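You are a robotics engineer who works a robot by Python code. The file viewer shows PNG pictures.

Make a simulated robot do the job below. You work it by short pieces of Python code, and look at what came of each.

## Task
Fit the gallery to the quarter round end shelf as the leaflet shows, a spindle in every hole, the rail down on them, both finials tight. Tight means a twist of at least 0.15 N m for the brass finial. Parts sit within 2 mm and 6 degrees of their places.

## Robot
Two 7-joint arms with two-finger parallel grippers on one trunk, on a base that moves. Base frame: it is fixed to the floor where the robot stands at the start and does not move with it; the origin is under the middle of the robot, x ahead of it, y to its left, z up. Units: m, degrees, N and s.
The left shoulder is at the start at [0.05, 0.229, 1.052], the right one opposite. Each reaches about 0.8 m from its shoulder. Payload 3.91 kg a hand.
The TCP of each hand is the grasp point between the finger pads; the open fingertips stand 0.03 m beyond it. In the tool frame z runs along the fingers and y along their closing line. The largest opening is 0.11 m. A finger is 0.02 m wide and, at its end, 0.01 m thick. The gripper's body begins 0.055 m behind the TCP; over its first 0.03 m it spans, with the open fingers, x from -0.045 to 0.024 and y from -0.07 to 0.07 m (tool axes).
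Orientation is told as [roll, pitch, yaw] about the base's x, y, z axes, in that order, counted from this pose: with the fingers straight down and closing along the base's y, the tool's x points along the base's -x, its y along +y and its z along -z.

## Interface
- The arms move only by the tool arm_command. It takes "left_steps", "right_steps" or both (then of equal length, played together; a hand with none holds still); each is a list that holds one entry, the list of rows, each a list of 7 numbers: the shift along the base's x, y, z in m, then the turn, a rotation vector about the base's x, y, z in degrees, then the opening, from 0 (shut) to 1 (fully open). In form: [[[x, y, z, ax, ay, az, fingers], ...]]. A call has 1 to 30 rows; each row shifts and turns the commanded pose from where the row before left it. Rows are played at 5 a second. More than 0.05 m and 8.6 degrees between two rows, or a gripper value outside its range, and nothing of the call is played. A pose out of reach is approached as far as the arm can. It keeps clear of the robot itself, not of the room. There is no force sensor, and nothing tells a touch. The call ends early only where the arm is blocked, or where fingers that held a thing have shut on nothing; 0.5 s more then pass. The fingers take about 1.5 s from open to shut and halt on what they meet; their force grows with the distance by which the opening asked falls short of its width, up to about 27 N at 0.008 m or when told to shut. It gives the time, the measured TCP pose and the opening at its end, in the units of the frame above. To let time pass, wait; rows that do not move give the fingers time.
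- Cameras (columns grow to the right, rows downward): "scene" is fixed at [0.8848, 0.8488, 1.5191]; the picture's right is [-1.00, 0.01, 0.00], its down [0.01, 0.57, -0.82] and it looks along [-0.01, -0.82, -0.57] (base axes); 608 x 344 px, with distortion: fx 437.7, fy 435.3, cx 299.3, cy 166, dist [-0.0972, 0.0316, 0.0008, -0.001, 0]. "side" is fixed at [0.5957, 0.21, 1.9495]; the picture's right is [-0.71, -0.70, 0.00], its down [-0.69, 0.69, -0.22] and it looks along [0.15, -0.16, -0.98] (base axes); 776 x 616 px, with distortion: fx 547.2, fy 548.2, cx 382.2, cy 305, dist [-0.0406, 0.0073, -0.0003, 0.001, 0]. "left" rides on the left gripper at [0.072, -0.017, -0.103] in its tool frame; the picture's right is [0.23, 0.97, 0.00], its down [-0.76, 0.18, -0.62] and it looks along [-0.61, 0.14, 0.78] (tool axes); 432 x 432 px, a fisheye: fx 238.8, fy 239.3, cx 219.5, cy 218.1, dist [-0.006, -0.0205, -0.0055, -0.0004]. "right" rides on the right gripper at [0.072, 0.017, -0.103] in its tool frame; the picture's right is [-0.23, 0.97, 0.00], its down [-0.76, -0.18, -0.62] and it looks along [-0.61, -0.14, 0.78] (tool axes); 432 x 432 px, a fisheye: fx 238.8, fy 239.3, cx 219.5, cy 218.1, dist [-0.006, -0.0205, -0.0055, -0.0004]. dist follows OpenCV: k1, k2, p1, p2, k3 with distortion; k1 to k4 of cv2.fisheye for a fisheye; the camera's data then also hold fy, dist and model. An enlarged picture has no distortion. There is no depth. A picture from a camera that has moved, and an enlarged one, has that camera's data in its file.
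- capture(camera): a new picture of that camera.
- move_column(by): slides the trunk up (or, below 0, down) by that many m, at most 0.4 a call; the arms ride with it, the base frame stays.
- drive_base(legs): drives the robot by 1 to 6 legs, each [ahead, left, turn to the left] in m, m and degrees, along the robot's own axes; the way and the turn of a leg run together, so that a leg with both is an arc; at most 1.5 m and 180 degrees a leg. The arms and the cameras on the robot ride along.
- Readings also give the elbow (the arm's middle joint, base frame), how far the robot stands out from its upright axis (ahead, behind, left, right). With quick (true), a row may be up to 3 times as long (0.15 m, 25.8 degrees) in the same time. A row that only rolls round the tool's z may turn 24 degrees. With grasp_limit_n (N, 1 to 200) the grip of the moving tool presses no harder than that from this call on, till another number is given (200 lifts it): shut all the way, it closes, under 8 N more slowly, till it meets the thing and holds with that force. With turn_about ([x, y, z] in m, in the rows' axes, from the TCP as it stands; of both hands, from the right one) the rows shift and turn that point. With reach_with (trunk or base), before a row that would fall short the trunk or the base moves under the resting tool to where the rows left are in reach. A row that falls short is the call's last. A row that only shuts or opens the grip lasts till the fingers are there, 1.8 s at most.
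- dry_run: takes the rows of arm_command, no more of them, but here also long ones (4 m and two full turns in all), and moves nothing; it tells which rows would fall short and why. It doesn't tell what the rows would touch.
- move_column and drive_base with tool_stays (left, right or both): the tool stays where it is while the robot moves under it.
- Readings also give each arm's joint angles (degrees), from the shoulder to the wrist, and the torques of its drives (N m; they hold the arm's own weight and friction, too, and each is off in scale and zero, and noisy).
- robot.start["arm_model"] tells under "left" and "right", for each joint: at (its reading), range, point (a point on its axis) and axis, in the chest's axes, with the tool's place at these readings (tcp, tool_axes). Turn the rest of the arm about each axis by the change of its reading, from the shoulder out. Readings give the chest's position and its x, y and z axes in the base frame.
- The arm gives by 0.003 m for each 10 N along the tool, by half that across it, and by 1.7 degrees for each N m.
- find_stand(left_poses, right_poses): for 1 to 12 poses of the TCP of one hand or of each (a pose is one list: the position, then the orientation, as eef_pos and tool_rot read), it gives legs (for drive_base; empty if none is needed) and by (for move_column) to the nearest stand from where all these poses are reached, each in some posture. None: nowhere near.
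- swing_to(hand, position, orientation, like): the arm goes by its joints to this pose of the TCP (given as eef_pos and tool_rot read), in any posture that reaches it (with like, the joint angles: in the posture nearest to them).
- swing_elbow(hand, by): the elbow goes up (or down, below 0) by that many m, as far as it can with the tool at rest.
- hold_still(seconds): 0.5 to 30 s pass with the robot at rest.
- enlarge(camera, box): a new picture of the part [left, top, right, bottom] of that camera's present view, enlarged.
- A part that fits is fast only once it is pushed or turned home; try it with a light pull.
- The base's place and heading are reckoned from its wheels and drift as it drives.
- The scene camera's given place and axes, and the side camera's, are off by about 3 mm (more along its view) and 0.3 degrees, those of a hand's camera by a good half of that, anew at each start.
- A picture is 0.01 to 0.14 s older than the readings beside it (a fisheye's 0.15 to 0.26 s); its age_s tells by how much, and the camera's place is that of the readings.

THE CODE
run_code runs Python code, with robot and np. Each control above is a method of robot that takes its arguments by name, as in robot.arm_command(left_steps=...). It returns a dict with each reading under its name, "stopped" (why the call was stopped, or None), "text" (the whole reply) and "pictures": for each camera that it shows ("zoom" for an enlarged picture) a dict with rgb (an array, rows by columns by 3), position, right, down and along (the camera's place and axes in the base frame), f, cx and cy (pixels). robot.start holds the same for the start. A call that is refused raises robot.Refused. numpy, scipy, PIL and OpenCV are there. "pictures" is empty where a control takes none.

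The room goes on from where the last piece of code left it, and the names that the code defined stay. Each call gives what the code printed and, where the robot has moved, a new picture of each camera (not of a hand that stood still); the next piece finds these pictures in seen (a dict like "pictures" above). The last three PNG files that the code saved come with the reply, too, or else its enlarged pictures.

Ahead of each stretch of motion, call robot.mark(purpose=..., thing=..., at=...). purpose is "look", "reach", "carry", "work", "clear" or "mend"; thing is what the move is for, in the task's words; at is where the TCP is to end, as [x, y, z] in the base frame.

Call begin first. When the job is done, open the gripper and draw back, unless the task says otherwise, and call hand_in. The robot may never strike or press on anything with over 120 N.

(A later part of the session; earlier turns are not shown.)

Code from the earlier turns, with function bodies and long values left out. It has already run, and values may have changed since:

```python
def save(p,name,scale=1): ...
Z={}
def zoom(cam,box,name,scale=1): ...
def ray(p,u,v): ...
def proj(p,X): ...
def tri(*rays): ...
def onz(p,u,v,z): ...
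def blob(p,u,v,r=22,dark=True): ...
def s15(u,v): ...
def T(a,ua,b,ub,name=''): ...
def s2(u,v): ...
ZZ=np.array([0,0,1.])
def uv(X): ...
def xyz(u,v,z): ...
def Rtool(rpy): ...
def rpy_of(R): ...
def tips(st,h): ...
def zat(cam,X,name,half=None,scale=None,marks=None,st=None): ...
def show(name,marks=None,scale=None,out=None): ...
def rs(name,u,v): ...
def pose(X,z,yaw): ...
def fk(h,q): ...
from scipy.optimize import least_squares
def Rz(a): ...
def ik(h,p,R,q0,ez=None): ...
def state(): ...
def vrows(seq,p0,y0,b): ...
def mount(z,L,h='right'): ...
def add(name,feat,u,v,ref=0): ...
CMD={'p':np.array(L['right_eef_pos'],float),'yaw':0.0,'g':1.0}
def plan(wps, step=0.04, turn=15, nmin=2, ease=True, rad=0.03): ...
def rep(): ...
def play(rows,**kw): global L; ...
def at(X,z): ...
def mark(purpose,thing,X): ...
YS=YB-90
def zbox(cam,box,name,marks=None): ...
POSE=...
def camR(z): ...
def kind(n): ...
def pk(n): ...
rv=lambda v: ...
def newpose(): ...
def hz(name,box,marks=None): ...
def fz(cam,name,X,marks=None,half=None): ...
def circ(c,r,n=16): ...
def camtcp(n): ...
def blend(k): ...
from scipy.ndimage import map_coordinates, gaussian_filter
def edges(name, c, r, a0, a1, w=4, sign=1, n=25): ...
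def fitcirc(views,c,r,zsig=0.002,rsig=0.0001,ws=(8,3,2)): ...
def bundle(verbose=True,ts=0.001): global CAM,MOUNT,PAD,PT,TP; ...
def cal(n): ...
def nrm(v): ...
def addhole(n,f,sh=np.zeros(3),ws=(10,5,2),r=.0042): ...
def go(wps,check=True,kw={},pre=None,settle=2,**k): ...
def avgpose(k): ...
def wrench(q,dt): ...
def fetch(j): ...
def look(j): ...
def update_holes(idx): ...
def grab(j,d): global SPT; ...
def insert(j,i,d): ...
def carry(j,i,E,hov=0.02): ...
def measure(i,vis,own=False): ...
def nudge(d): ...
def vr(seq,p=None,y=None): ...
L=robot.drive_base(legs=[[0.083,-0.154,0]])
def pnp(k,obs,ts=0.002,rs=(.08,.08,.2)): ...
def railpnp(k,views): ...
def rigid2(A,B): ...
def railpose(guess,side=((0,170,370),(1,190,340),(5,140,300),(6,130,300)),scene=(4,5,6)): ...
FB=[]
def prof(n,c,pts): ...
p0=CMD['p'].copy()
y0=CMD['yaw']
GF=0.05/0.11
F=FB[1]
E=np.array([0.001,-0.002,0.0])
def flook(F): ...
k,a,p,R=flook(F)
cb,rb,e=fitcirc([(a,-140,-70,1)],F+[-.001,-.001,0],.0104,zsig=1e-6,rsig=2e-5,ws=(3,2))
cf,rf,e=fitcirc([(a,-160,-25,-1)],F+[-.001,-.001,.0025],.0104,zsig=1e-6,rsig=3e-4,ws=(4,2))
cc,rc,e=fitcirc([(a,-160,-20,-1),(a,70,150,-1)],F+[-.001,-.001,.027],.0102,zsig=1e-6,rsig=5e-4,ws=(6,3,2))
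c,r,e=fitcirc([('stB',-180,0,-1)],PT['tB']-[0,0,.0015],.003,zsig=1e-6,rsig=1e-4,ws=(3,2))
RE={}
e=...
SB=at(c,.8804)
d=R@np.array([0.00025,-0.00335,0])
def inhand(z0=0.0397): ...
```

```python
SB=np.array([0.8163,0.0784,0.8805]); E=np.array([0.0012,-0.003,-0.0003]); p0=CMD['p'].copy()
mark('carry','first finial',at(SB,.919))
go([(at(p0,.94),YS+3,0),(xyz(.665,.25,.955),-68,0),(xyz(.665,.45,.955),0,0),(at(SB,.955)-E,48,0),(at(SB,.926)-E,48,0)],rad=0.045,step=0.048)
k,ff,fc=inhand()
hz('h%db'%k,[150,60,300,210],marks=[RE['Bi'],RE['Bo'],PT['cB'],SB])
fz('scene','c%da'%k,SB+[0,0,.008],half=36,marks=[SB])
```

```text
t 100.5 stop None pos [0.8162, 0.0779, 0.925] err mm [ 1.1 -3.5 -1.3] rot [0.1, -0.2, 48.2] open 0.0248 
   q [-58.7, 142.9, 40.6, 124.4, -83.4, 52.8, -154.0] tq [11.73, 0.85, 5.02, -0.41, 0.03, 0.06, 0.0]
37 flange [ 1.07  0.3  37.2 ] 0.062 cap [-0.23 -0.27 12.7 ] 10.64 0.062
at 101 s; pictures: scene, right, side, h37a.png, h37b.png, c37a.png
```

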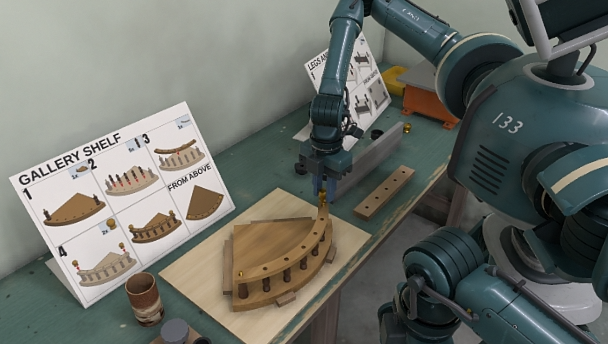

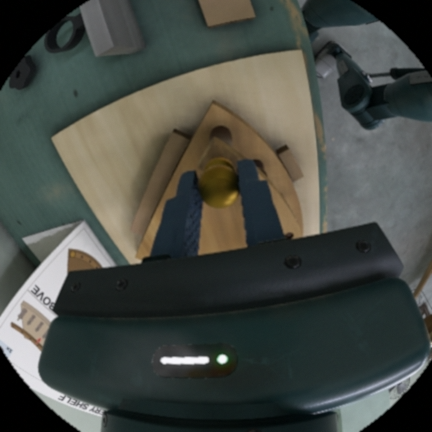

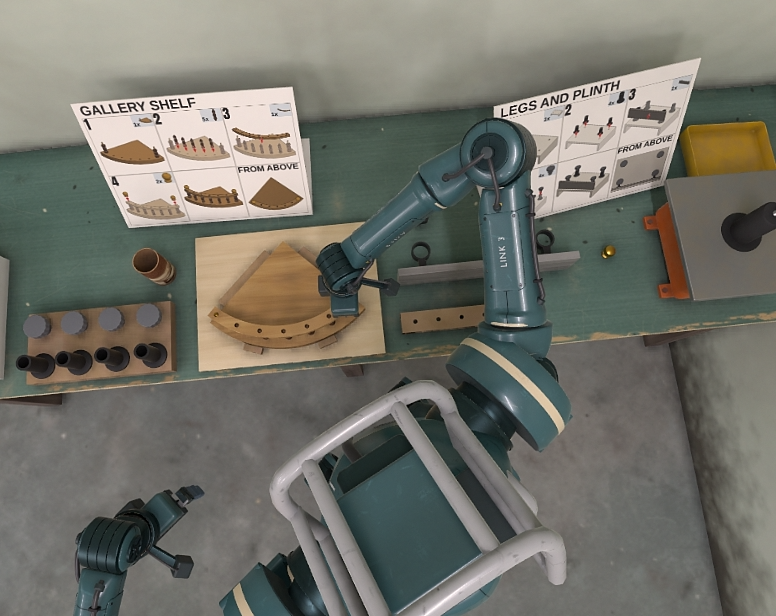

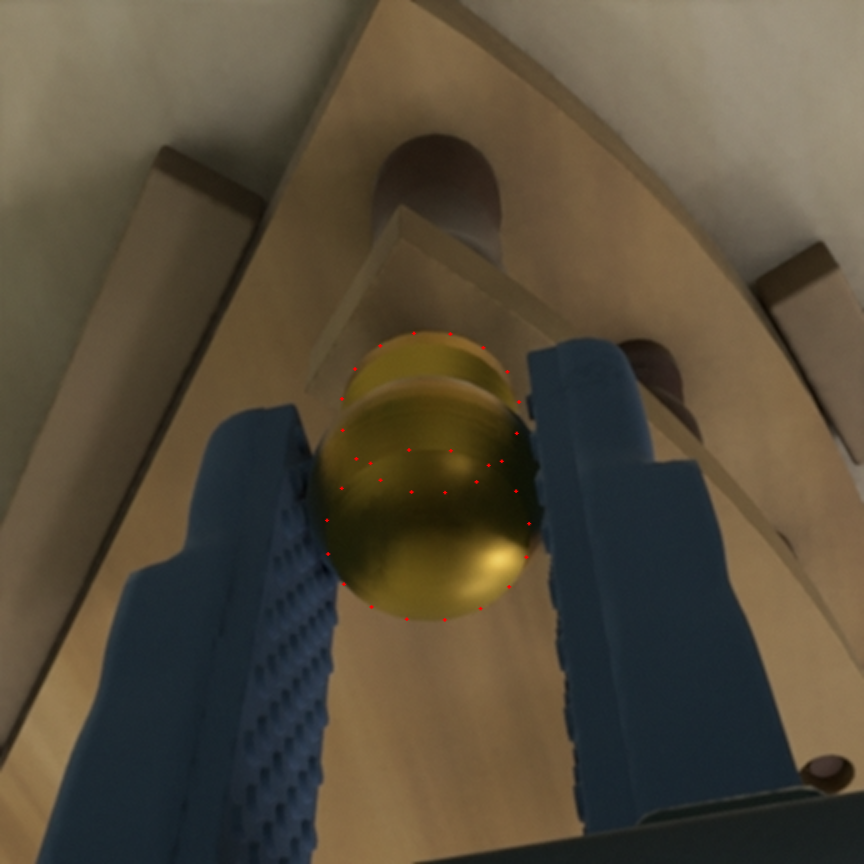

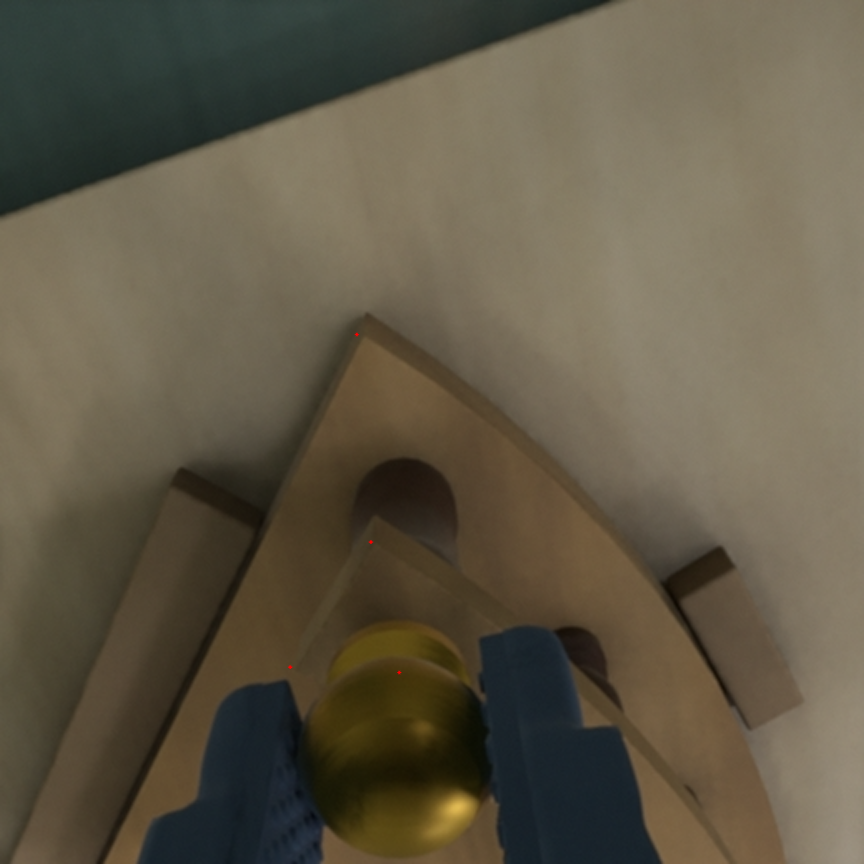

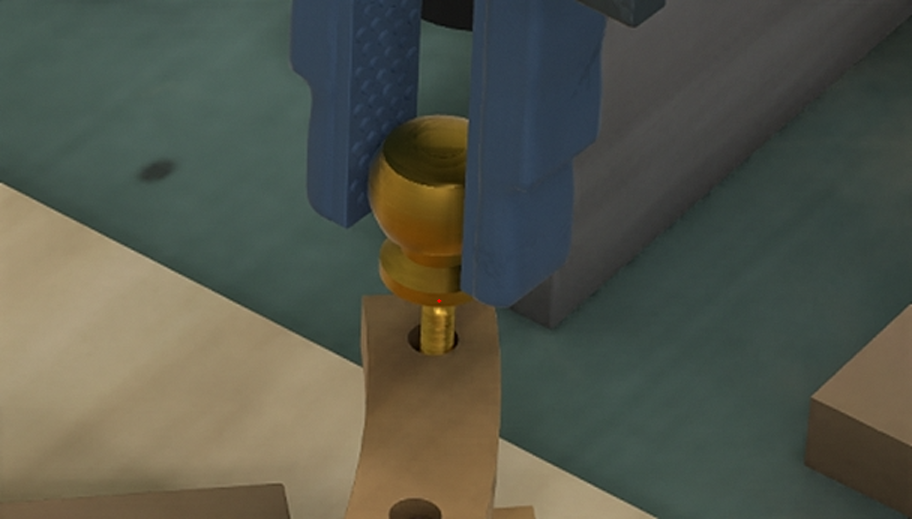

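```python
def edges(name,c,r,a0,a1,w=4,sign=1,n=25):
    z=Z[name]; im=z['rgb'].astype(float)
    if sign==2:  # brass against anything: by colour
        g=gaussian_filter((im[:,:,2]+2)/(im[:,:,:2].mean(2)+2),0.8); sign=1
    else: g=gaussian_filter(im[:,:,:2].mean(2),0.7)
    q=proj(z,circ(c,r,360)); c2=proj(z,np.array(c)); ang=np.degrees(np.arctan2(*(q-c2).T[::-1])); out=[]
    for a in np.linspace(a0,a1,n):
        i=np.argmin(abs((ang-a+180)%360-180)); tg=q[(i+1)%360]-q[i-1]; nr=np.array([tg[1],-tg[0]]); nr/=np.linalg.norm(nr)
        if nr@(q[i]-c2)<0: nr=-nr
        s=np.arange(-w,w+.01,.1); P=q[i]+s[:,None]*nr
        v=map_coordinates(g,[P[:,1],P[:,0]],order=3); gr=np.gradient(v)
        j=np.argmax(gr*sign if sign else abs(gr)); out.append(P[j])
    return np.array(out)
def finpose(k,S,extra=(),z0=0.0397,sarc=((115,170),)):
    a,b,c='h%da'%k,'h%db'%k,'c%da'%k; key='h%d'%k; p0,R_=POSE[key][0],Rtool(POSE[key][1]); TP.pop(key,None); cal(a);cal(b)
    cb,r,e=fitcirc([(a,-150,-50,2)],p0+R_@[0,0,z0],.0105,zsig=1e-6,rsig=2e-5,ws=(5,3,2)); T0=R_.T@(cb-p0); print('base in tool',(T0*1000).round(2),round(e,3))
    obs=list(extra)
    cs,r,e2=fitcirc([(c,u,v,2) for u,v in sarc],cb,.0105,zsig=1e-6,rsig=2e-5,ws=(6,3,2)); qs=proj(Z[c],cs)
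    def f(x):
        p=p0+x[:3];R=rv(x[3:6])@R_; r=[]
        for n,X,q in obs:
            z=Z[n]; cc=(R@MOUNT[1]).T@(X-p-R@MOUNT[0]); r+=[(z['f']*cc[0]/cc[2]+z['cx']-q[0])/.7,(z['f']*cc[1]/cc[2]+z['cy']-q[1])/.7]
        T=T0+x[6]*nrm(T0-MOUNT[0])
        return np.r_[r,(proj(Z[c],p+R@T)-qs)/.5,x[:3]/.0015,x[3:6]/np.radians(.1),x[6]/.0006]
    s=least_squares(f,np.zeros(7),x_scale=1e-3); x=s.x; p,R=p0+x[:3],rv(x[3:6])@R_; TP[key]=(p,R); cal(a);cal(b)
    X=p+R@(T0+x[6]*nrm(T0-MOUNT[0]))
    print('res',s.fun.round(1),round(e2,3)); print('tcp',p,'tcp-cmd',((p-CMD['p'])*1000).round(1),'stud-base mm',((S-X)*1000).round(2))
    show(a,np.r_[circ(X,.0105),[o[1] for o in obs]]); show(c,np.r_[circ(X,.0105),circ(X+[0,0,.027],.0105)])
    return S-X
def nat(n,u,v): s=Z[n]['s']; return np.array([(u+.5)/s-.5,(v+.5)/s-.5])
a='h37a'; cal(a)
pb=at(SB,.8097); c,r,e=fitcirc([(a,-170,-10)],pb,.0105,zsig=1e-6,rsig=1e-4,ws=(6,3,2)); print((c-pb)*1000,r,e)
d=finpose(37,SB,[(a,pb,proj(Z[a],c)),(a,RE['Bo'],nat(a,400,237)),('h37b',PT['cB'],nat('h37b',363,334))])
```

```text
[-0.4039  1.2599 -0.    ] 0.010408057887736608 0.035905729021783184
base in tool [ 0.47  0.16 39.7 ] 0.072
res [-0.5 -1.8  3.7 -1.7 -0.3  0.5  3.2  1.3  0.4 -0.7  0.6 -0.4  0.8 -0.6  0.6] 0.037
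tcp [0.8168 0.077  0.9265] tcp-cmd [ 1.7 -4.4  0.2] stud-base mm [-0.2   1.37 -5.98]
at 101 s; pictures: h37a.png, c37a.png
```

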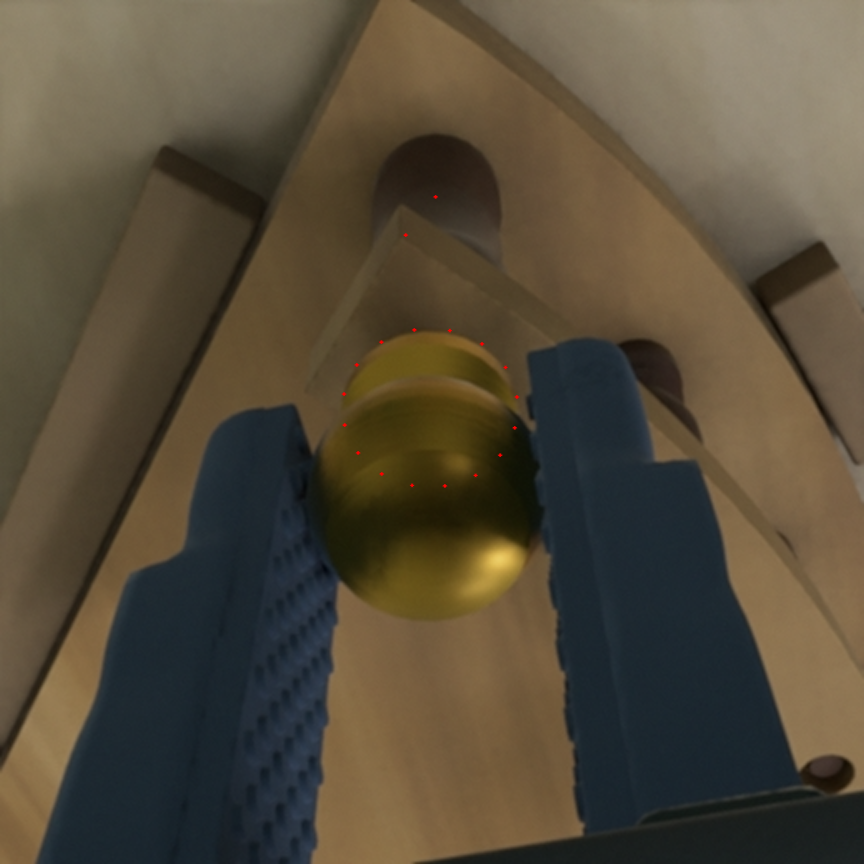

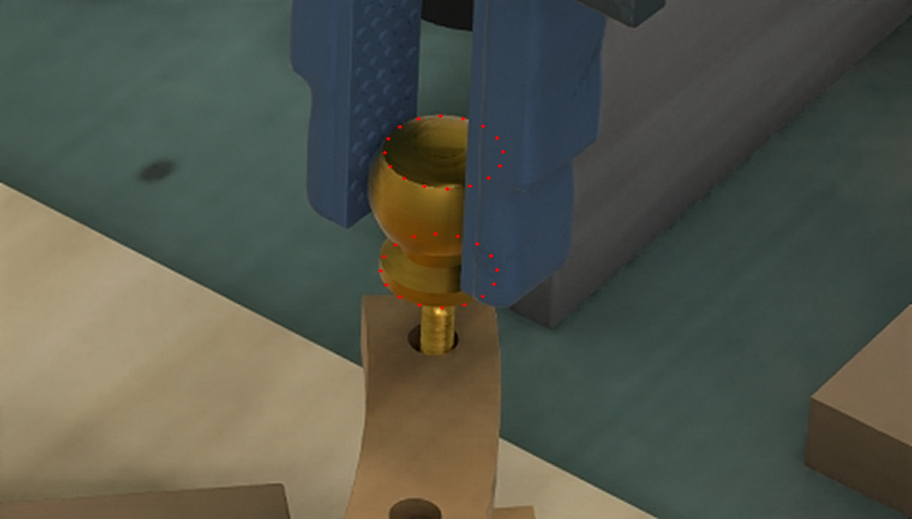

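```python
mark('work','first finial',at(SB,.9115))
tqF=np.array(L['right_joint torques'])
def fheight(S,arcs=((115,170),),zg=None,name=None):
    n=name or 'cf%d'%newpose(); fz('scene',n,S+[0,0,.008],half=36)
    zg=zg or L['right_eef_pos'][2]-0.0397
    cs,r,e=fitcirc([(n,u,v,2) for u,v in arcs],at(S,zg),.0105,zsig=1e-6,rsig=2e-5,ws=(6,3,2))
    X,e2=tri((Z[n]['position'],nrm(cs-Z[n]['position'])),(S,ZZ)); print('base z',round(X[2],4),'gap mm',round((X[2]-.8716)*1000,2),'dx',round((X[0]-S[0])*2000,2),round(e,3))
    show(n,circ(cs,.0105)); return X[2]
def wr(): print('wrench',wrench(L['right_joint angles'],np.array(L['right_joint torques'])-tqF).round(2))
play([[-0.0002,0.0012,-0.002,0,0,0,0],[0,0,-0.003,0,0,0,0],[0,0,-0.003,0,0,0,0],[0,0,-0.002,0,0,0,0],[0]*7]); wr()
fheight(SB); k,ff,fc=inhand()
```

```text
t 101.6 stop None pos [0.8149, 0.0805, 0.9163] err mm [-0.  -2.1  0. ] rot [0.2, -0.3, 47.9] open 0.0248 
   q [-60.0, 143.8, 40.1, 124.1, -84.9, 51.6, -152.7] tq [10.38, 1.74, 4.97, -0.87, -0.06, -0.01, 0.05]
wrench [ 2.88  4.6  -5.08 -0.84  0.38 -0.05]
base z 0.8767 gap mm 5.13 dx -0.05 0.099
39 flange [ 1.11  0.22 37.2 ] 0.028 cap [-0.25 -0.29 12.7 ] 10.58 0.058
at 102 s; pictures: scene, right, side, cf38.png, h39a.png
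```

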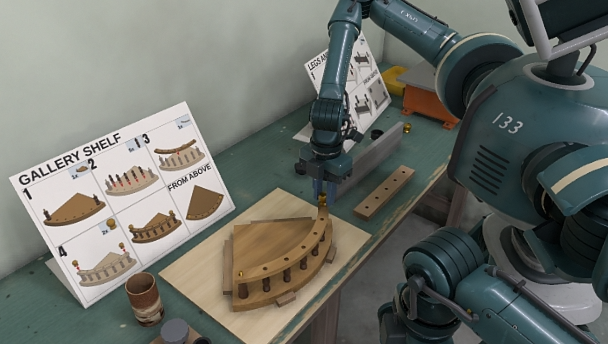

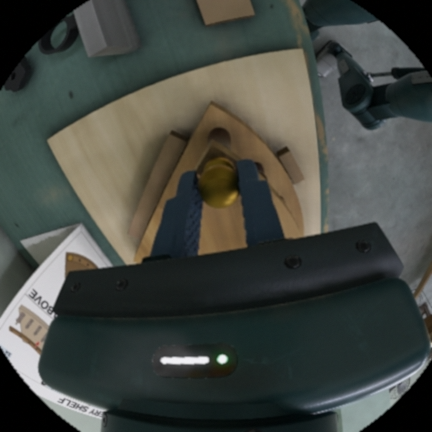

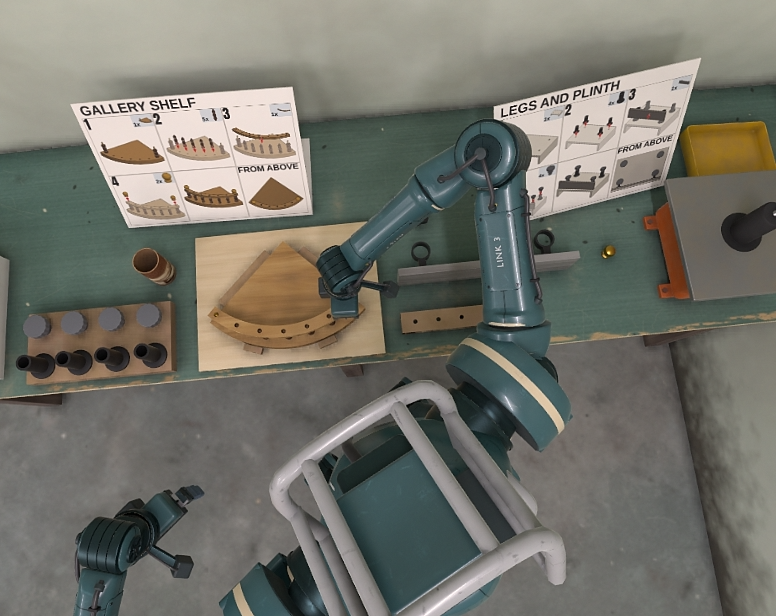

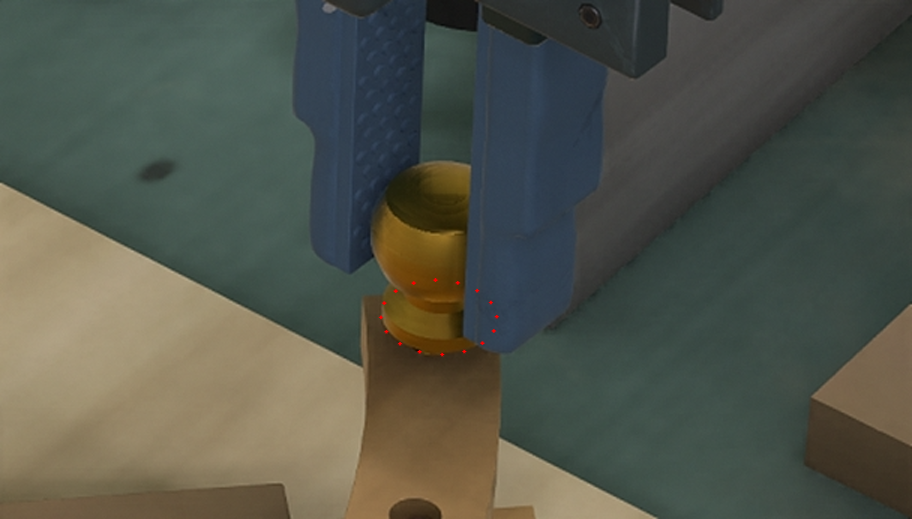

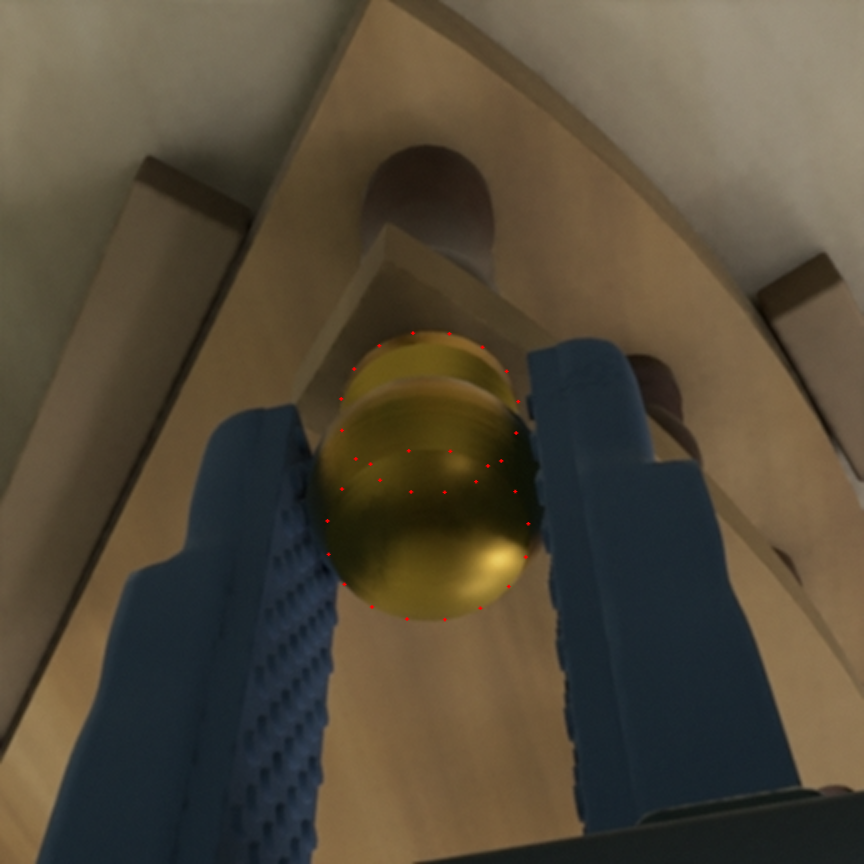

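```python
play([[0,0,-0.0015,0,0,0,0],[0,0,-0.0015,0,0,0,0],[0]*7]); wr()
fheight(SB)
for y in (300,312,320,330): print(y,robot.dry_run(right_steps=[[[0,0,0,0,0,-y/15,0]]*15])['text'])
```

```text
t 102.3 stop None pos [0.8161, 0.0795, 0.914] err mm [ 1.2 -3.1  0.7] rot [0.1, -0.2, 47.9] open 0.0248 
   q [-60.3, 144.1, 40.0, 123.8, -85.0, 51.5, -152.6] tq [10.03, 2.19, 5.36, -1.64, -0.06, -0.56, -0.08]
wrench [ 6.9   7.28 -7.58 -0.79  1.11  0.08]
base z 0.8759 gap mm 4.27 dx 0.66 0.106
300 every row is in reach
312 every row is in reach
320 every row is in reach
330 right hand would fall short: row 15 (row 15: joint 2, 7 at its end (1 is at the shoulder); short by 0.001 m and 4.0 degrees; another posture of the arm reaches the last pose; with reach_with the robot looks for a place from which the rows are in reach)
at 102 s; pictures: scene, side, cf40.png
```

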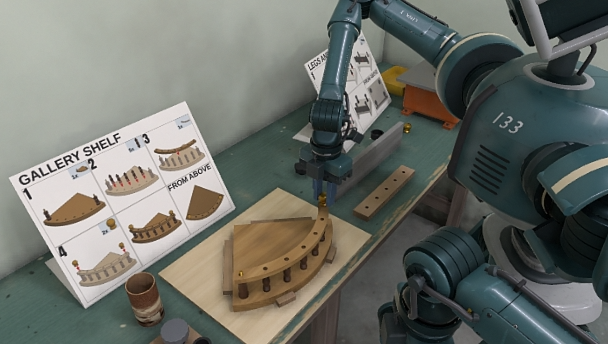

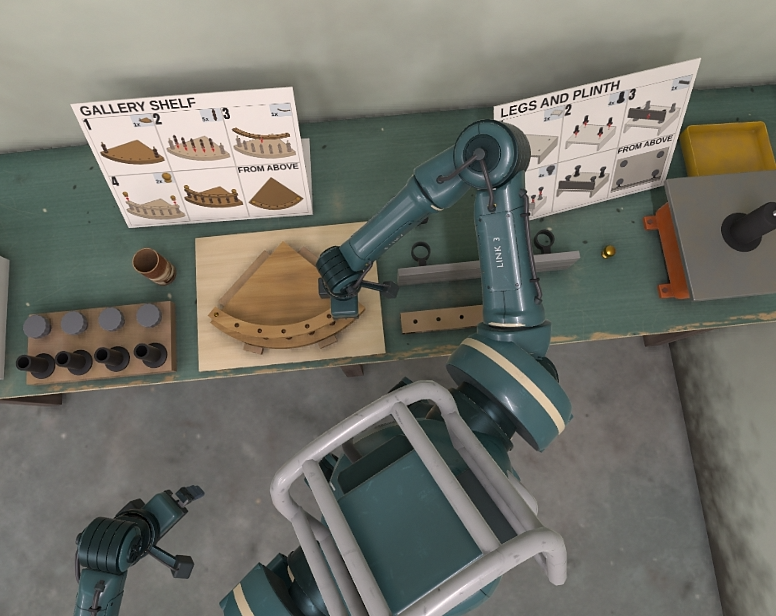

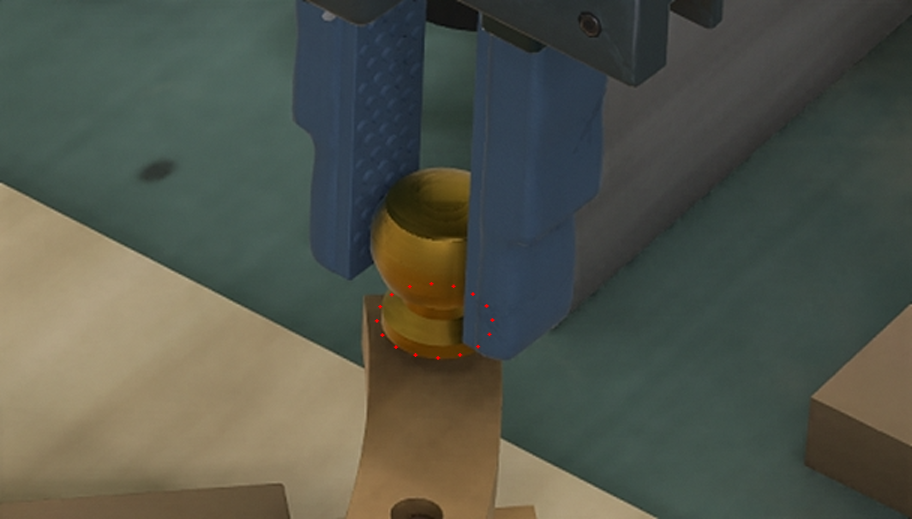

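```python
def fheight(S,zg=None,arcs=((95,140),)):
    n='cf%d'%newpose(); fz('scene',n,S+[0,0,.008],half=36); z=Z[n]
    zg=zg or L['right_eef_pos'][2]-0.0397; out=[]
    for dz,ar in ((0,arcs),(.027,((-135,-75),))):
        zz=zg+dz
        for w in (7,3,2):
            E_=np.concatenate([edges(n,at(S,zz),.0105,u,v,w=w,sign=2) for u,v in ar]); RY=[ray(z,*p) for p in E_]; O=np.array([o for o,d in RY]);Dd=np.array([d for o,d in RY])
            s=least_squares(lambda x:(np.linalg.norm((O+Dd*((x[0]-O[:,2])/Dd[:,2])[:,None])[:,:2]-S[:2],axis=1)-.0105)/.0003,[zz],x_scale=1e-3,loss='cauchy'); zz=s.x[0]
        out.append(zz-dz); print('gap mm',round((zz-dz-.8716)*1000,2),'fit',round(np.median(abs(s.fun))*.3,2),end='; ')
    print(); show(n,np.r_[circ(at(S,out[0]),.0105),circ(at(S,out[1]+.027),.0105)]); return out
fheight(SB,.8754)
play([[-0.0003,-0.0003,-0.0007,0,0,-8,0]]+[[0,0,0,0,0,-21.5,0]]*8); wr()
fheight(SB,.8748)
```

```text
gap mm 3.83 fit 0.11; gap mm 4.32 fit 0.09; 
t 104.5 stop None pos [0.8157, 0.0791, 0.9135] err mm [ 1.1 -3.2  0.9] rot [-0.2, -0.6, -131.7] open 0.0246 
   q [-60.6, 144.0, 40.5, 123.6, -84.5, 52.4, 26.6] tq [9.75, 1.61, 4.61, -0.07, 0.07, -0.75, 0.06]
wrench [ 0.23  3.86 -7.41  0.04 -0.15 -0.06]
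gap mm 3.28 fit 0.08; gap mm 3.7 fit 0.13;
at 105 s; pictures: scene, right, side, cf41.png, cf42.png
```

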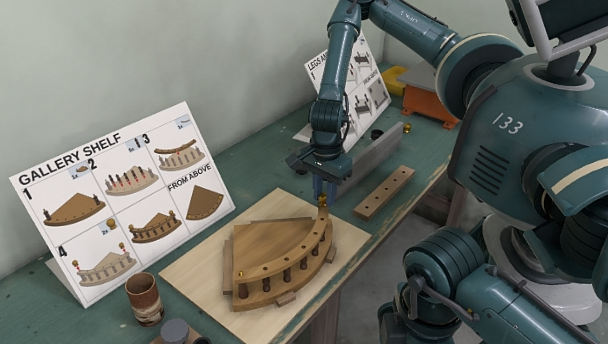

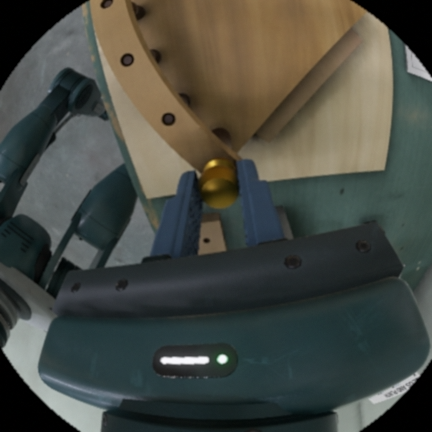

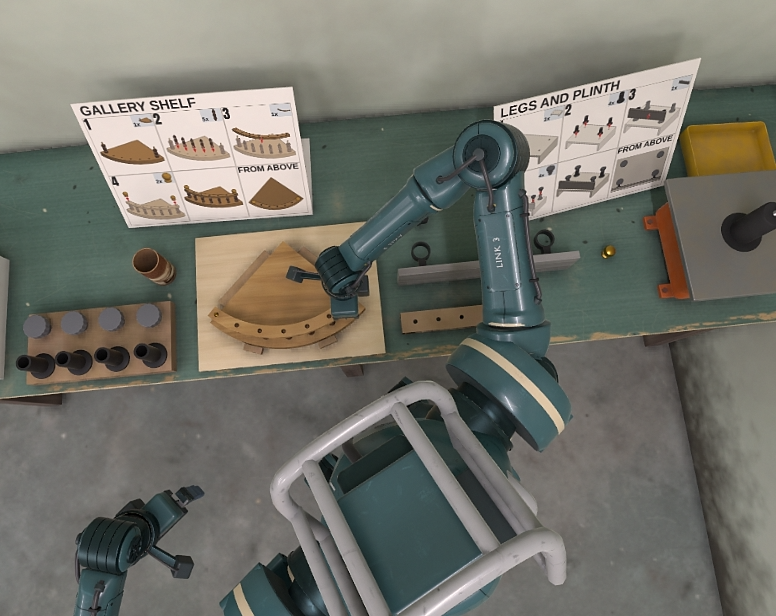

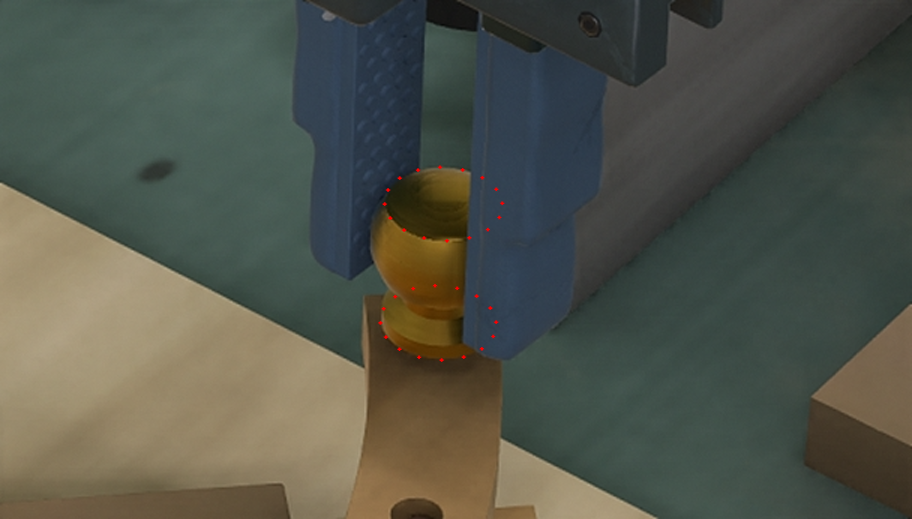

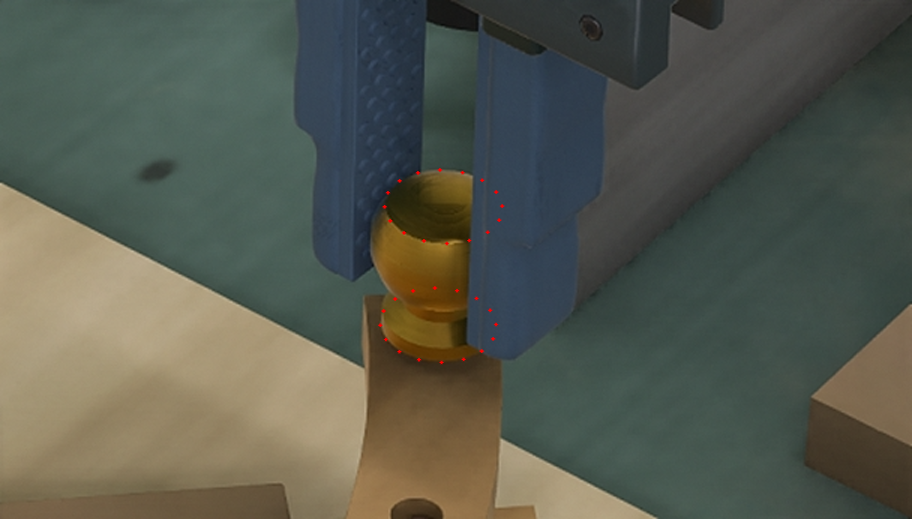

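```python
def roll(a,g,mx=23.5):
    n=int(np.ceil(abs(a)/mx)); return [[0,0,0,0,0,a/n,g]]*n
GO=0.034/0.11
def q7(): return L['right_joint angles'][6]
def center(S,gap):
    k=newpose(); a='h%da'%k
    hz(a,[150,110,290,250]); avgpose(k); cal(a); p,R=POSE['h%d'%k][0],Rtool(POSE['h%d'%k][1])
    z0=(p[2]+CMD['p'][2]-0.0005)/2-(.8716+gap)
    cc,rc,e2=fitcirc([(a,55,125,2)],p+R@[0,0,z0-.027],.0106,zsig=1e-6,rsig=2e-5,ws=(9,5,2))
    cb,r,e=fitcirc([(a,-150,-30,2)],cc+R@[0,0,.027],.0105,zsig=1e-6,rsig=2e-5,ws=(5,3,2))
    print('base',(R.T@(cb-p)*1000).round(2),round(e,3),'cap',(R.T@(cc-p)*1000).round(2),round(e2,3))
    show(a,np.r_[circ(cb,r),circ(cc,rc)]); t=R.T@((cb+cc)/2-p); t[2]=0; d=R@t; print('shift mm',(d*1000).round(2)); return d
play(roll(-(167-q7()),0)); wr()
play([[0,0,0,0,0,0,GO]]+roll(334,GO)+[[0,0,0,0,0,0,GO]]); wr()
g=fheight(SB,.8744); d=center(SB,g[0]-.8716)
```

```text
t 106.3 stop None pos [0.8168, 0.0805, 0.9141] err mm [ 2.2 -1.8  1.5] rot [0.1, -0.1, 87.5] open 0.0246 
   q [-59.9, 144.4, 39.6, 123.8, -84.6, 51.2, 167.7] tq [11.22, 1.72, 4.32, -2.06, -0.32, -0.27, 0.07]
wrench [ 5.76  2.86 -6.26 -0.37  0.52 -0.07]
t 110.3 stop None pos [0.8161, 0.0796, 0.9129] err mm [ 1.5 -2.7  0.3] rot [-0.1, -0.2, 62.0] open 0.0335 
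   q [-65.0, 140.2, 45.7, 124.1, -88.6, 56.7, -165.6] tq [9.93, 0.9, 5.14, -0.33, 0.05, 0.03, 0.0]
wrench [ 0.66  2.26 -3.57 -0.37  0.15 -0.  ]
gap mm 2.79 fit 0.04; gap mm 3.38 fit 0.05; 
base [ 0.07  0.09 38.18] 0.074 cap [-0.36 -0.56 11.18] 0.03
shift mm [0.27 0.02 0.  ]
at 110 s; pictures: scene, right, side, cf43.png, h44a.png
```

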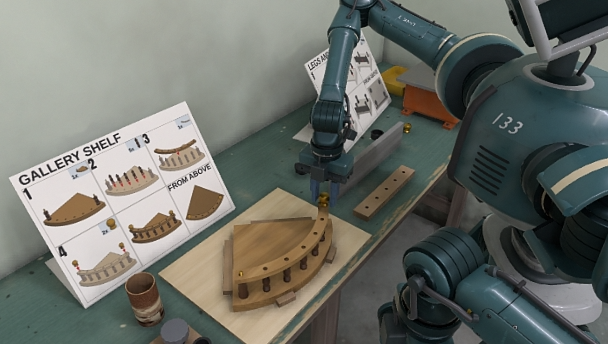

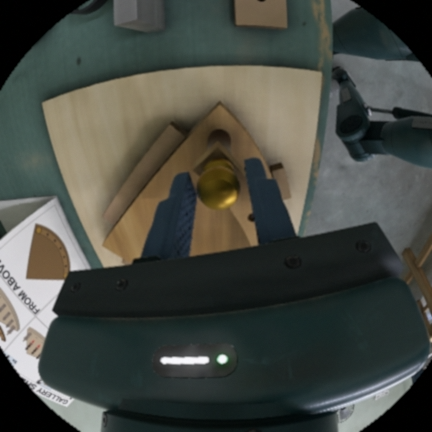

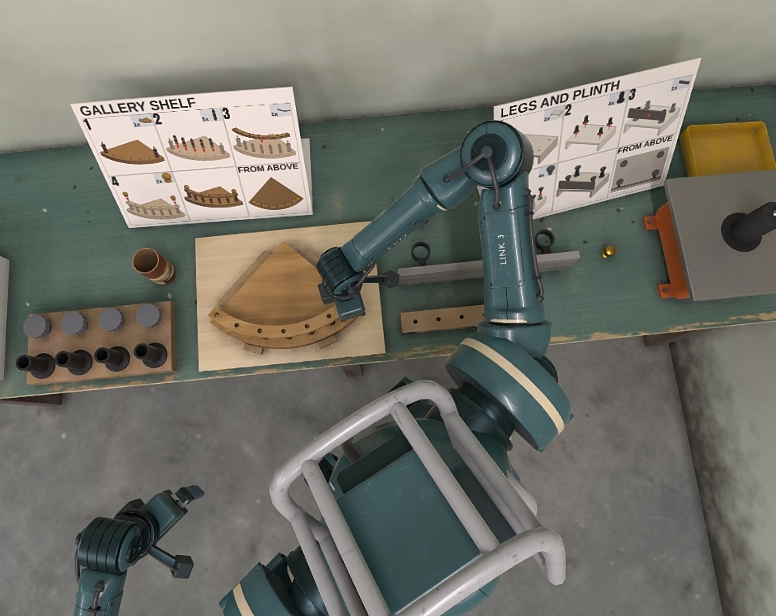

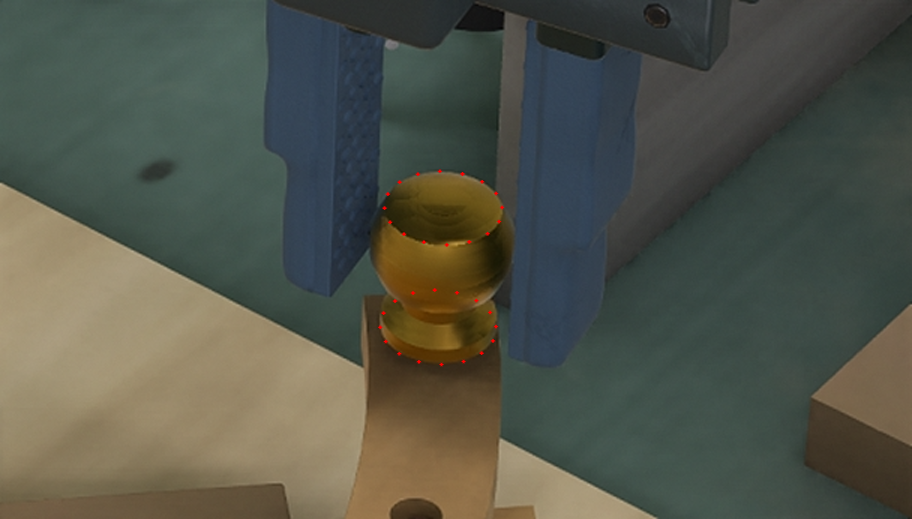

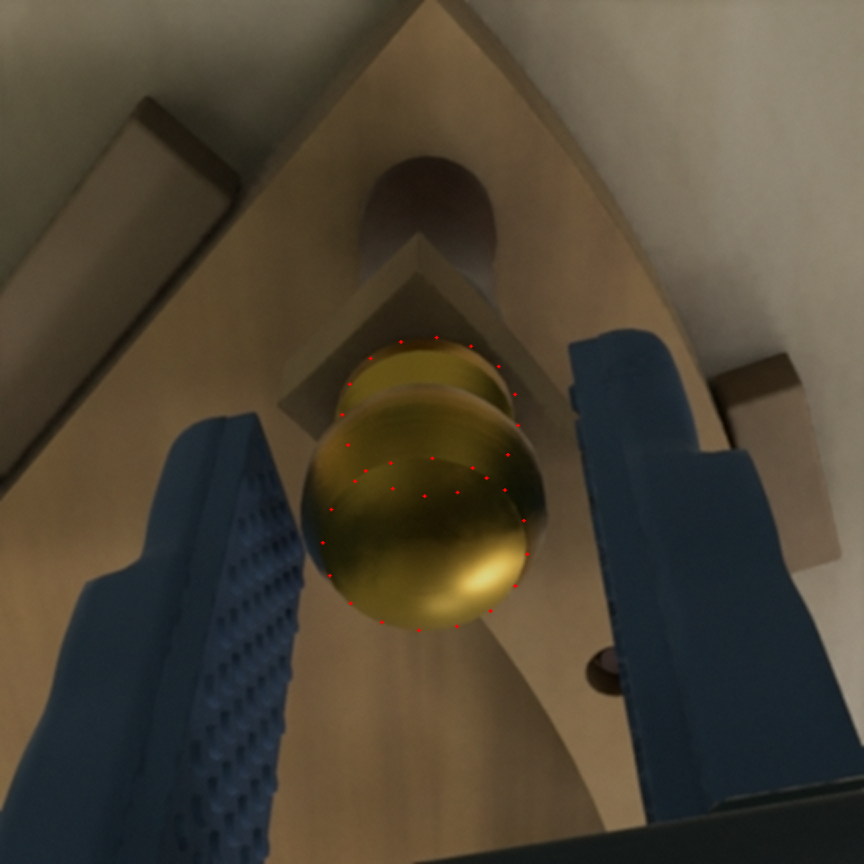

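```python
def stroke(d,a=332,lim=16,dz=-0.001):
    rows=[[float(d[0]),float(d[1]),0,0,0,0,0.03/0.11],[0]*7,[0,0,dz,0,0,-8,0]]+roll(-(a-8),0)
    play(rows,grasp_limit_n=lim); wr()
def rewind(S,zg,a=332):
    play([[0,0,0,0,0,0,GO]]+roll(a,GO)+[[0,0,0,0,0,0,GO]])
    g=fheight(S,zg); return center(S,g[0]-.8716),g[0]
stroke(d); d,zb=rewind(SB,.8735)
if np.linalg.norm(d)<0.002:
    stroke(d); d,zb=rewind(SB,zb-.001)
```

```text
t 114.6 stop None pos [0.817, 0.0808, 0.911] err mm [ 2.1 -1.5 -0.6] rot [0.0, -0.3, 89.8] open 0.0244 
   q [-61.0, 144.0, 40.2, 123.6, -85.6, 51.4, 166.0] tq [11.0, 1.4, 3.82, -0.93, 0.12, 0.49, 0.02]
wrench [ 2.54  0.56 -3.22 -0.51  0.68 -0.02]
t 119.0 stop None pos [0.8164, 0.0796, 0.9117] err mm [ 1.5 -2.7  0.1] rot [0.1, -0.2, 62.1] open 0.0336 
   q [-65.1, 140.3, 45.4, 123.6, -88.5, 56.3, -166.2] tq [10.5, 1.68, 4.7, -0.94, 0.12, 0.0, -0.02]
gap mm 1.77 fit 0.12; gap mm 2.59 fit 0.09; 
base [-0.33  0.81 37.87] 0.055 cap [-0.78  0.3  10.87] 0.051
shift mm [-0.23  0.75  0.  ]
t 123.3 stop None pos [0.8164, 0.0809, 0.9101] err mm [ 1.8 -2.2 -0.5] rot [-0.2, -0.3, 89.6] open 0.0246 
   q [-60.8, 144.4, 39.8, 123.9, -86.1, 50.9, 166.6] tq [11.73, 1.23, 4.7, 0.06, 0.19, 0.27, 0.04]
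wrench [-1.25  0.37  0.34 -0.24 -0.02 -0.04]
t 127.2 stop None pos [0.8171, 0.0809, 0.9104] err mm [ 2.5 -2.2 -0.2] rot [0.0, -0.3, 62.0] open 0.0334 
   q [-64.8, 141.0, 44.9, 123.6, -88.2, 55.7, -165.7] tq [10.07, 1.32, 5.15, -0.72, 0.0, 0.0, -0.03]
gap mm 0.47 fit 0.16; gap mm 1.28 fit 0.09; 
base [ 1.47 -0.27 38.11] 0.062 cap [ 1.03 -0.67 11.11] 0.03
shift mm [-0.18 -1.32 -0.01]
at 127 s; pictures: scene, side, h46a.png, cf47.png, h48a.png
```

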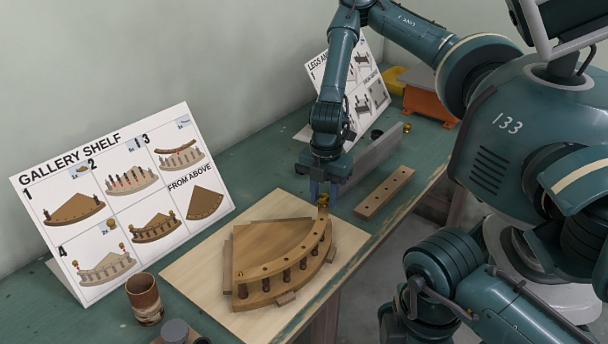

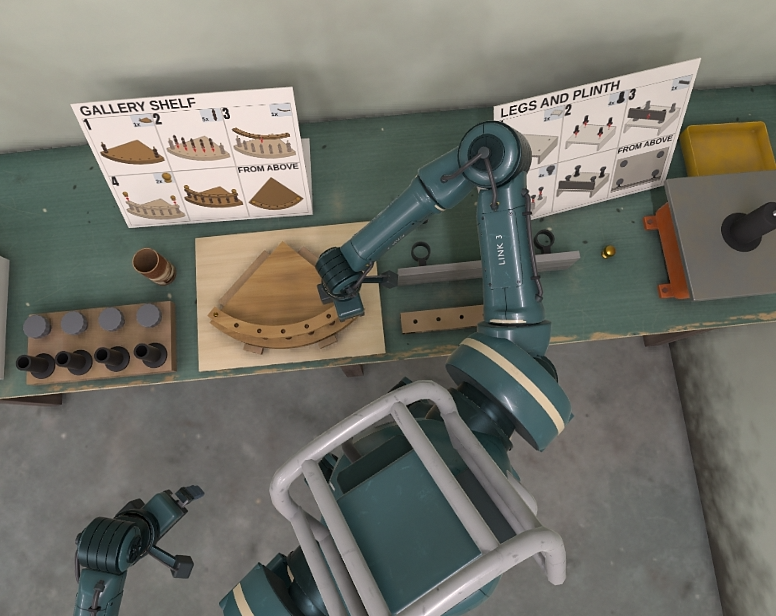

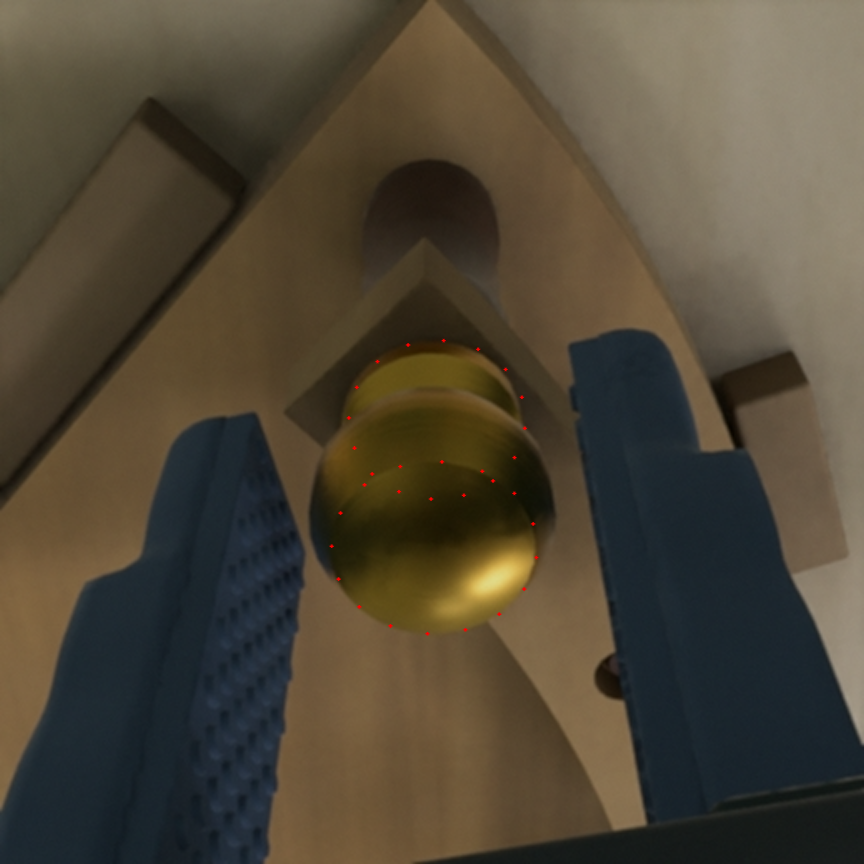

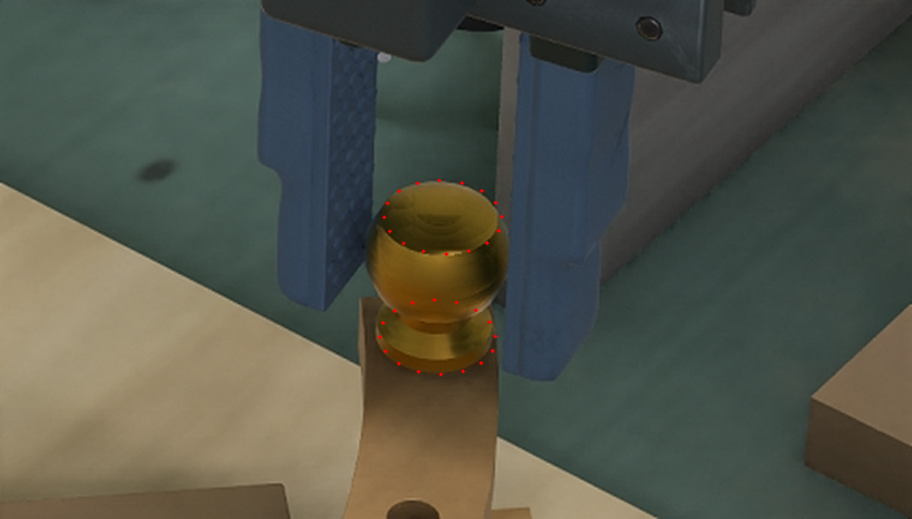

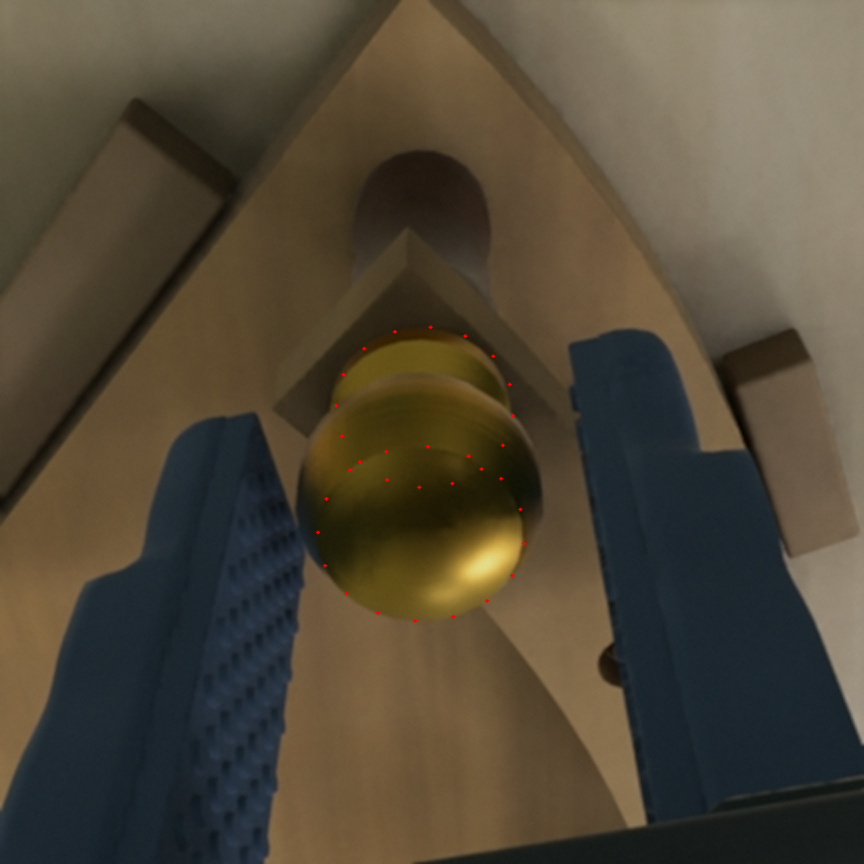

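```python
def t7(): return L['right_joint torques'][6]
stroke(d*0.8,a=191,dz=-0.0008)
while t7()<0.14 and q7()<160:
    play(roll(-min(47,166-q7()),0))
print(t7(),q7())
fheight(SB,.872)
```

```text
t 130.1 stop None pos [0.8166, 0.0797, 0.9104] err mm [ 2.1 -2.3  0.6] rot [-0.4, -0.4, -129.4] open 0.0243 
   q [-63.5, 142.3, 43.2, 123.3, -86.7, 54.6, 25.0] tq [10.96, 1.34, 3.89, -1.3, -0.41, 0.33, 0.02]
wrench [ 2.58  0.74 -5.14 -0.55  0.03 -0.02]
t 131.0 stop None pos [0.8165, 0.0796, 0.9103] err mm [ 2.  -2.4  0.5] rot [-0.2, -0.1, -176.3] open 0.0243 
   q [-63.1, 142.3, 42.7, 123.6, -87.1, 54.0, 72.4] tq [11.07, 0.84, 4.38, 0.16, 0.27, -0.07, 0.0]
t 131.9 stop None pos [0.8164, 0.0794, 0.9101] err mm [ 1.9 -2.6  0.3] rot [-0.1, -0.1, 136.6] open 0.0243 
   q [-62.1, 143.1, 41.4, 123.8, -86.8, 52.6, 119.5] tq [10.9, 1.29, 4.26, -0.67, 0.03, 0.21, 0.07]
t 132.7 stop None pos [0.8164, 0.0793, 0.91] err mm [ 1.9 -2.7  0.2] rot [-0.3, -0.2, 90.2] open 0.0243 
   q [-61.6, 143.7, 40.4, 123.8, -86.6, 51.6, 166.1] tq [11.1, 1.24, 3.45, -0.69, -0.01, 0.57, 0.02]
0.02 166.1
gap mm -0.21 fit 0.07; gap mm 0.28 fit 0.09;
at 133 s; pictures: scene, right, side, cf49.png
```

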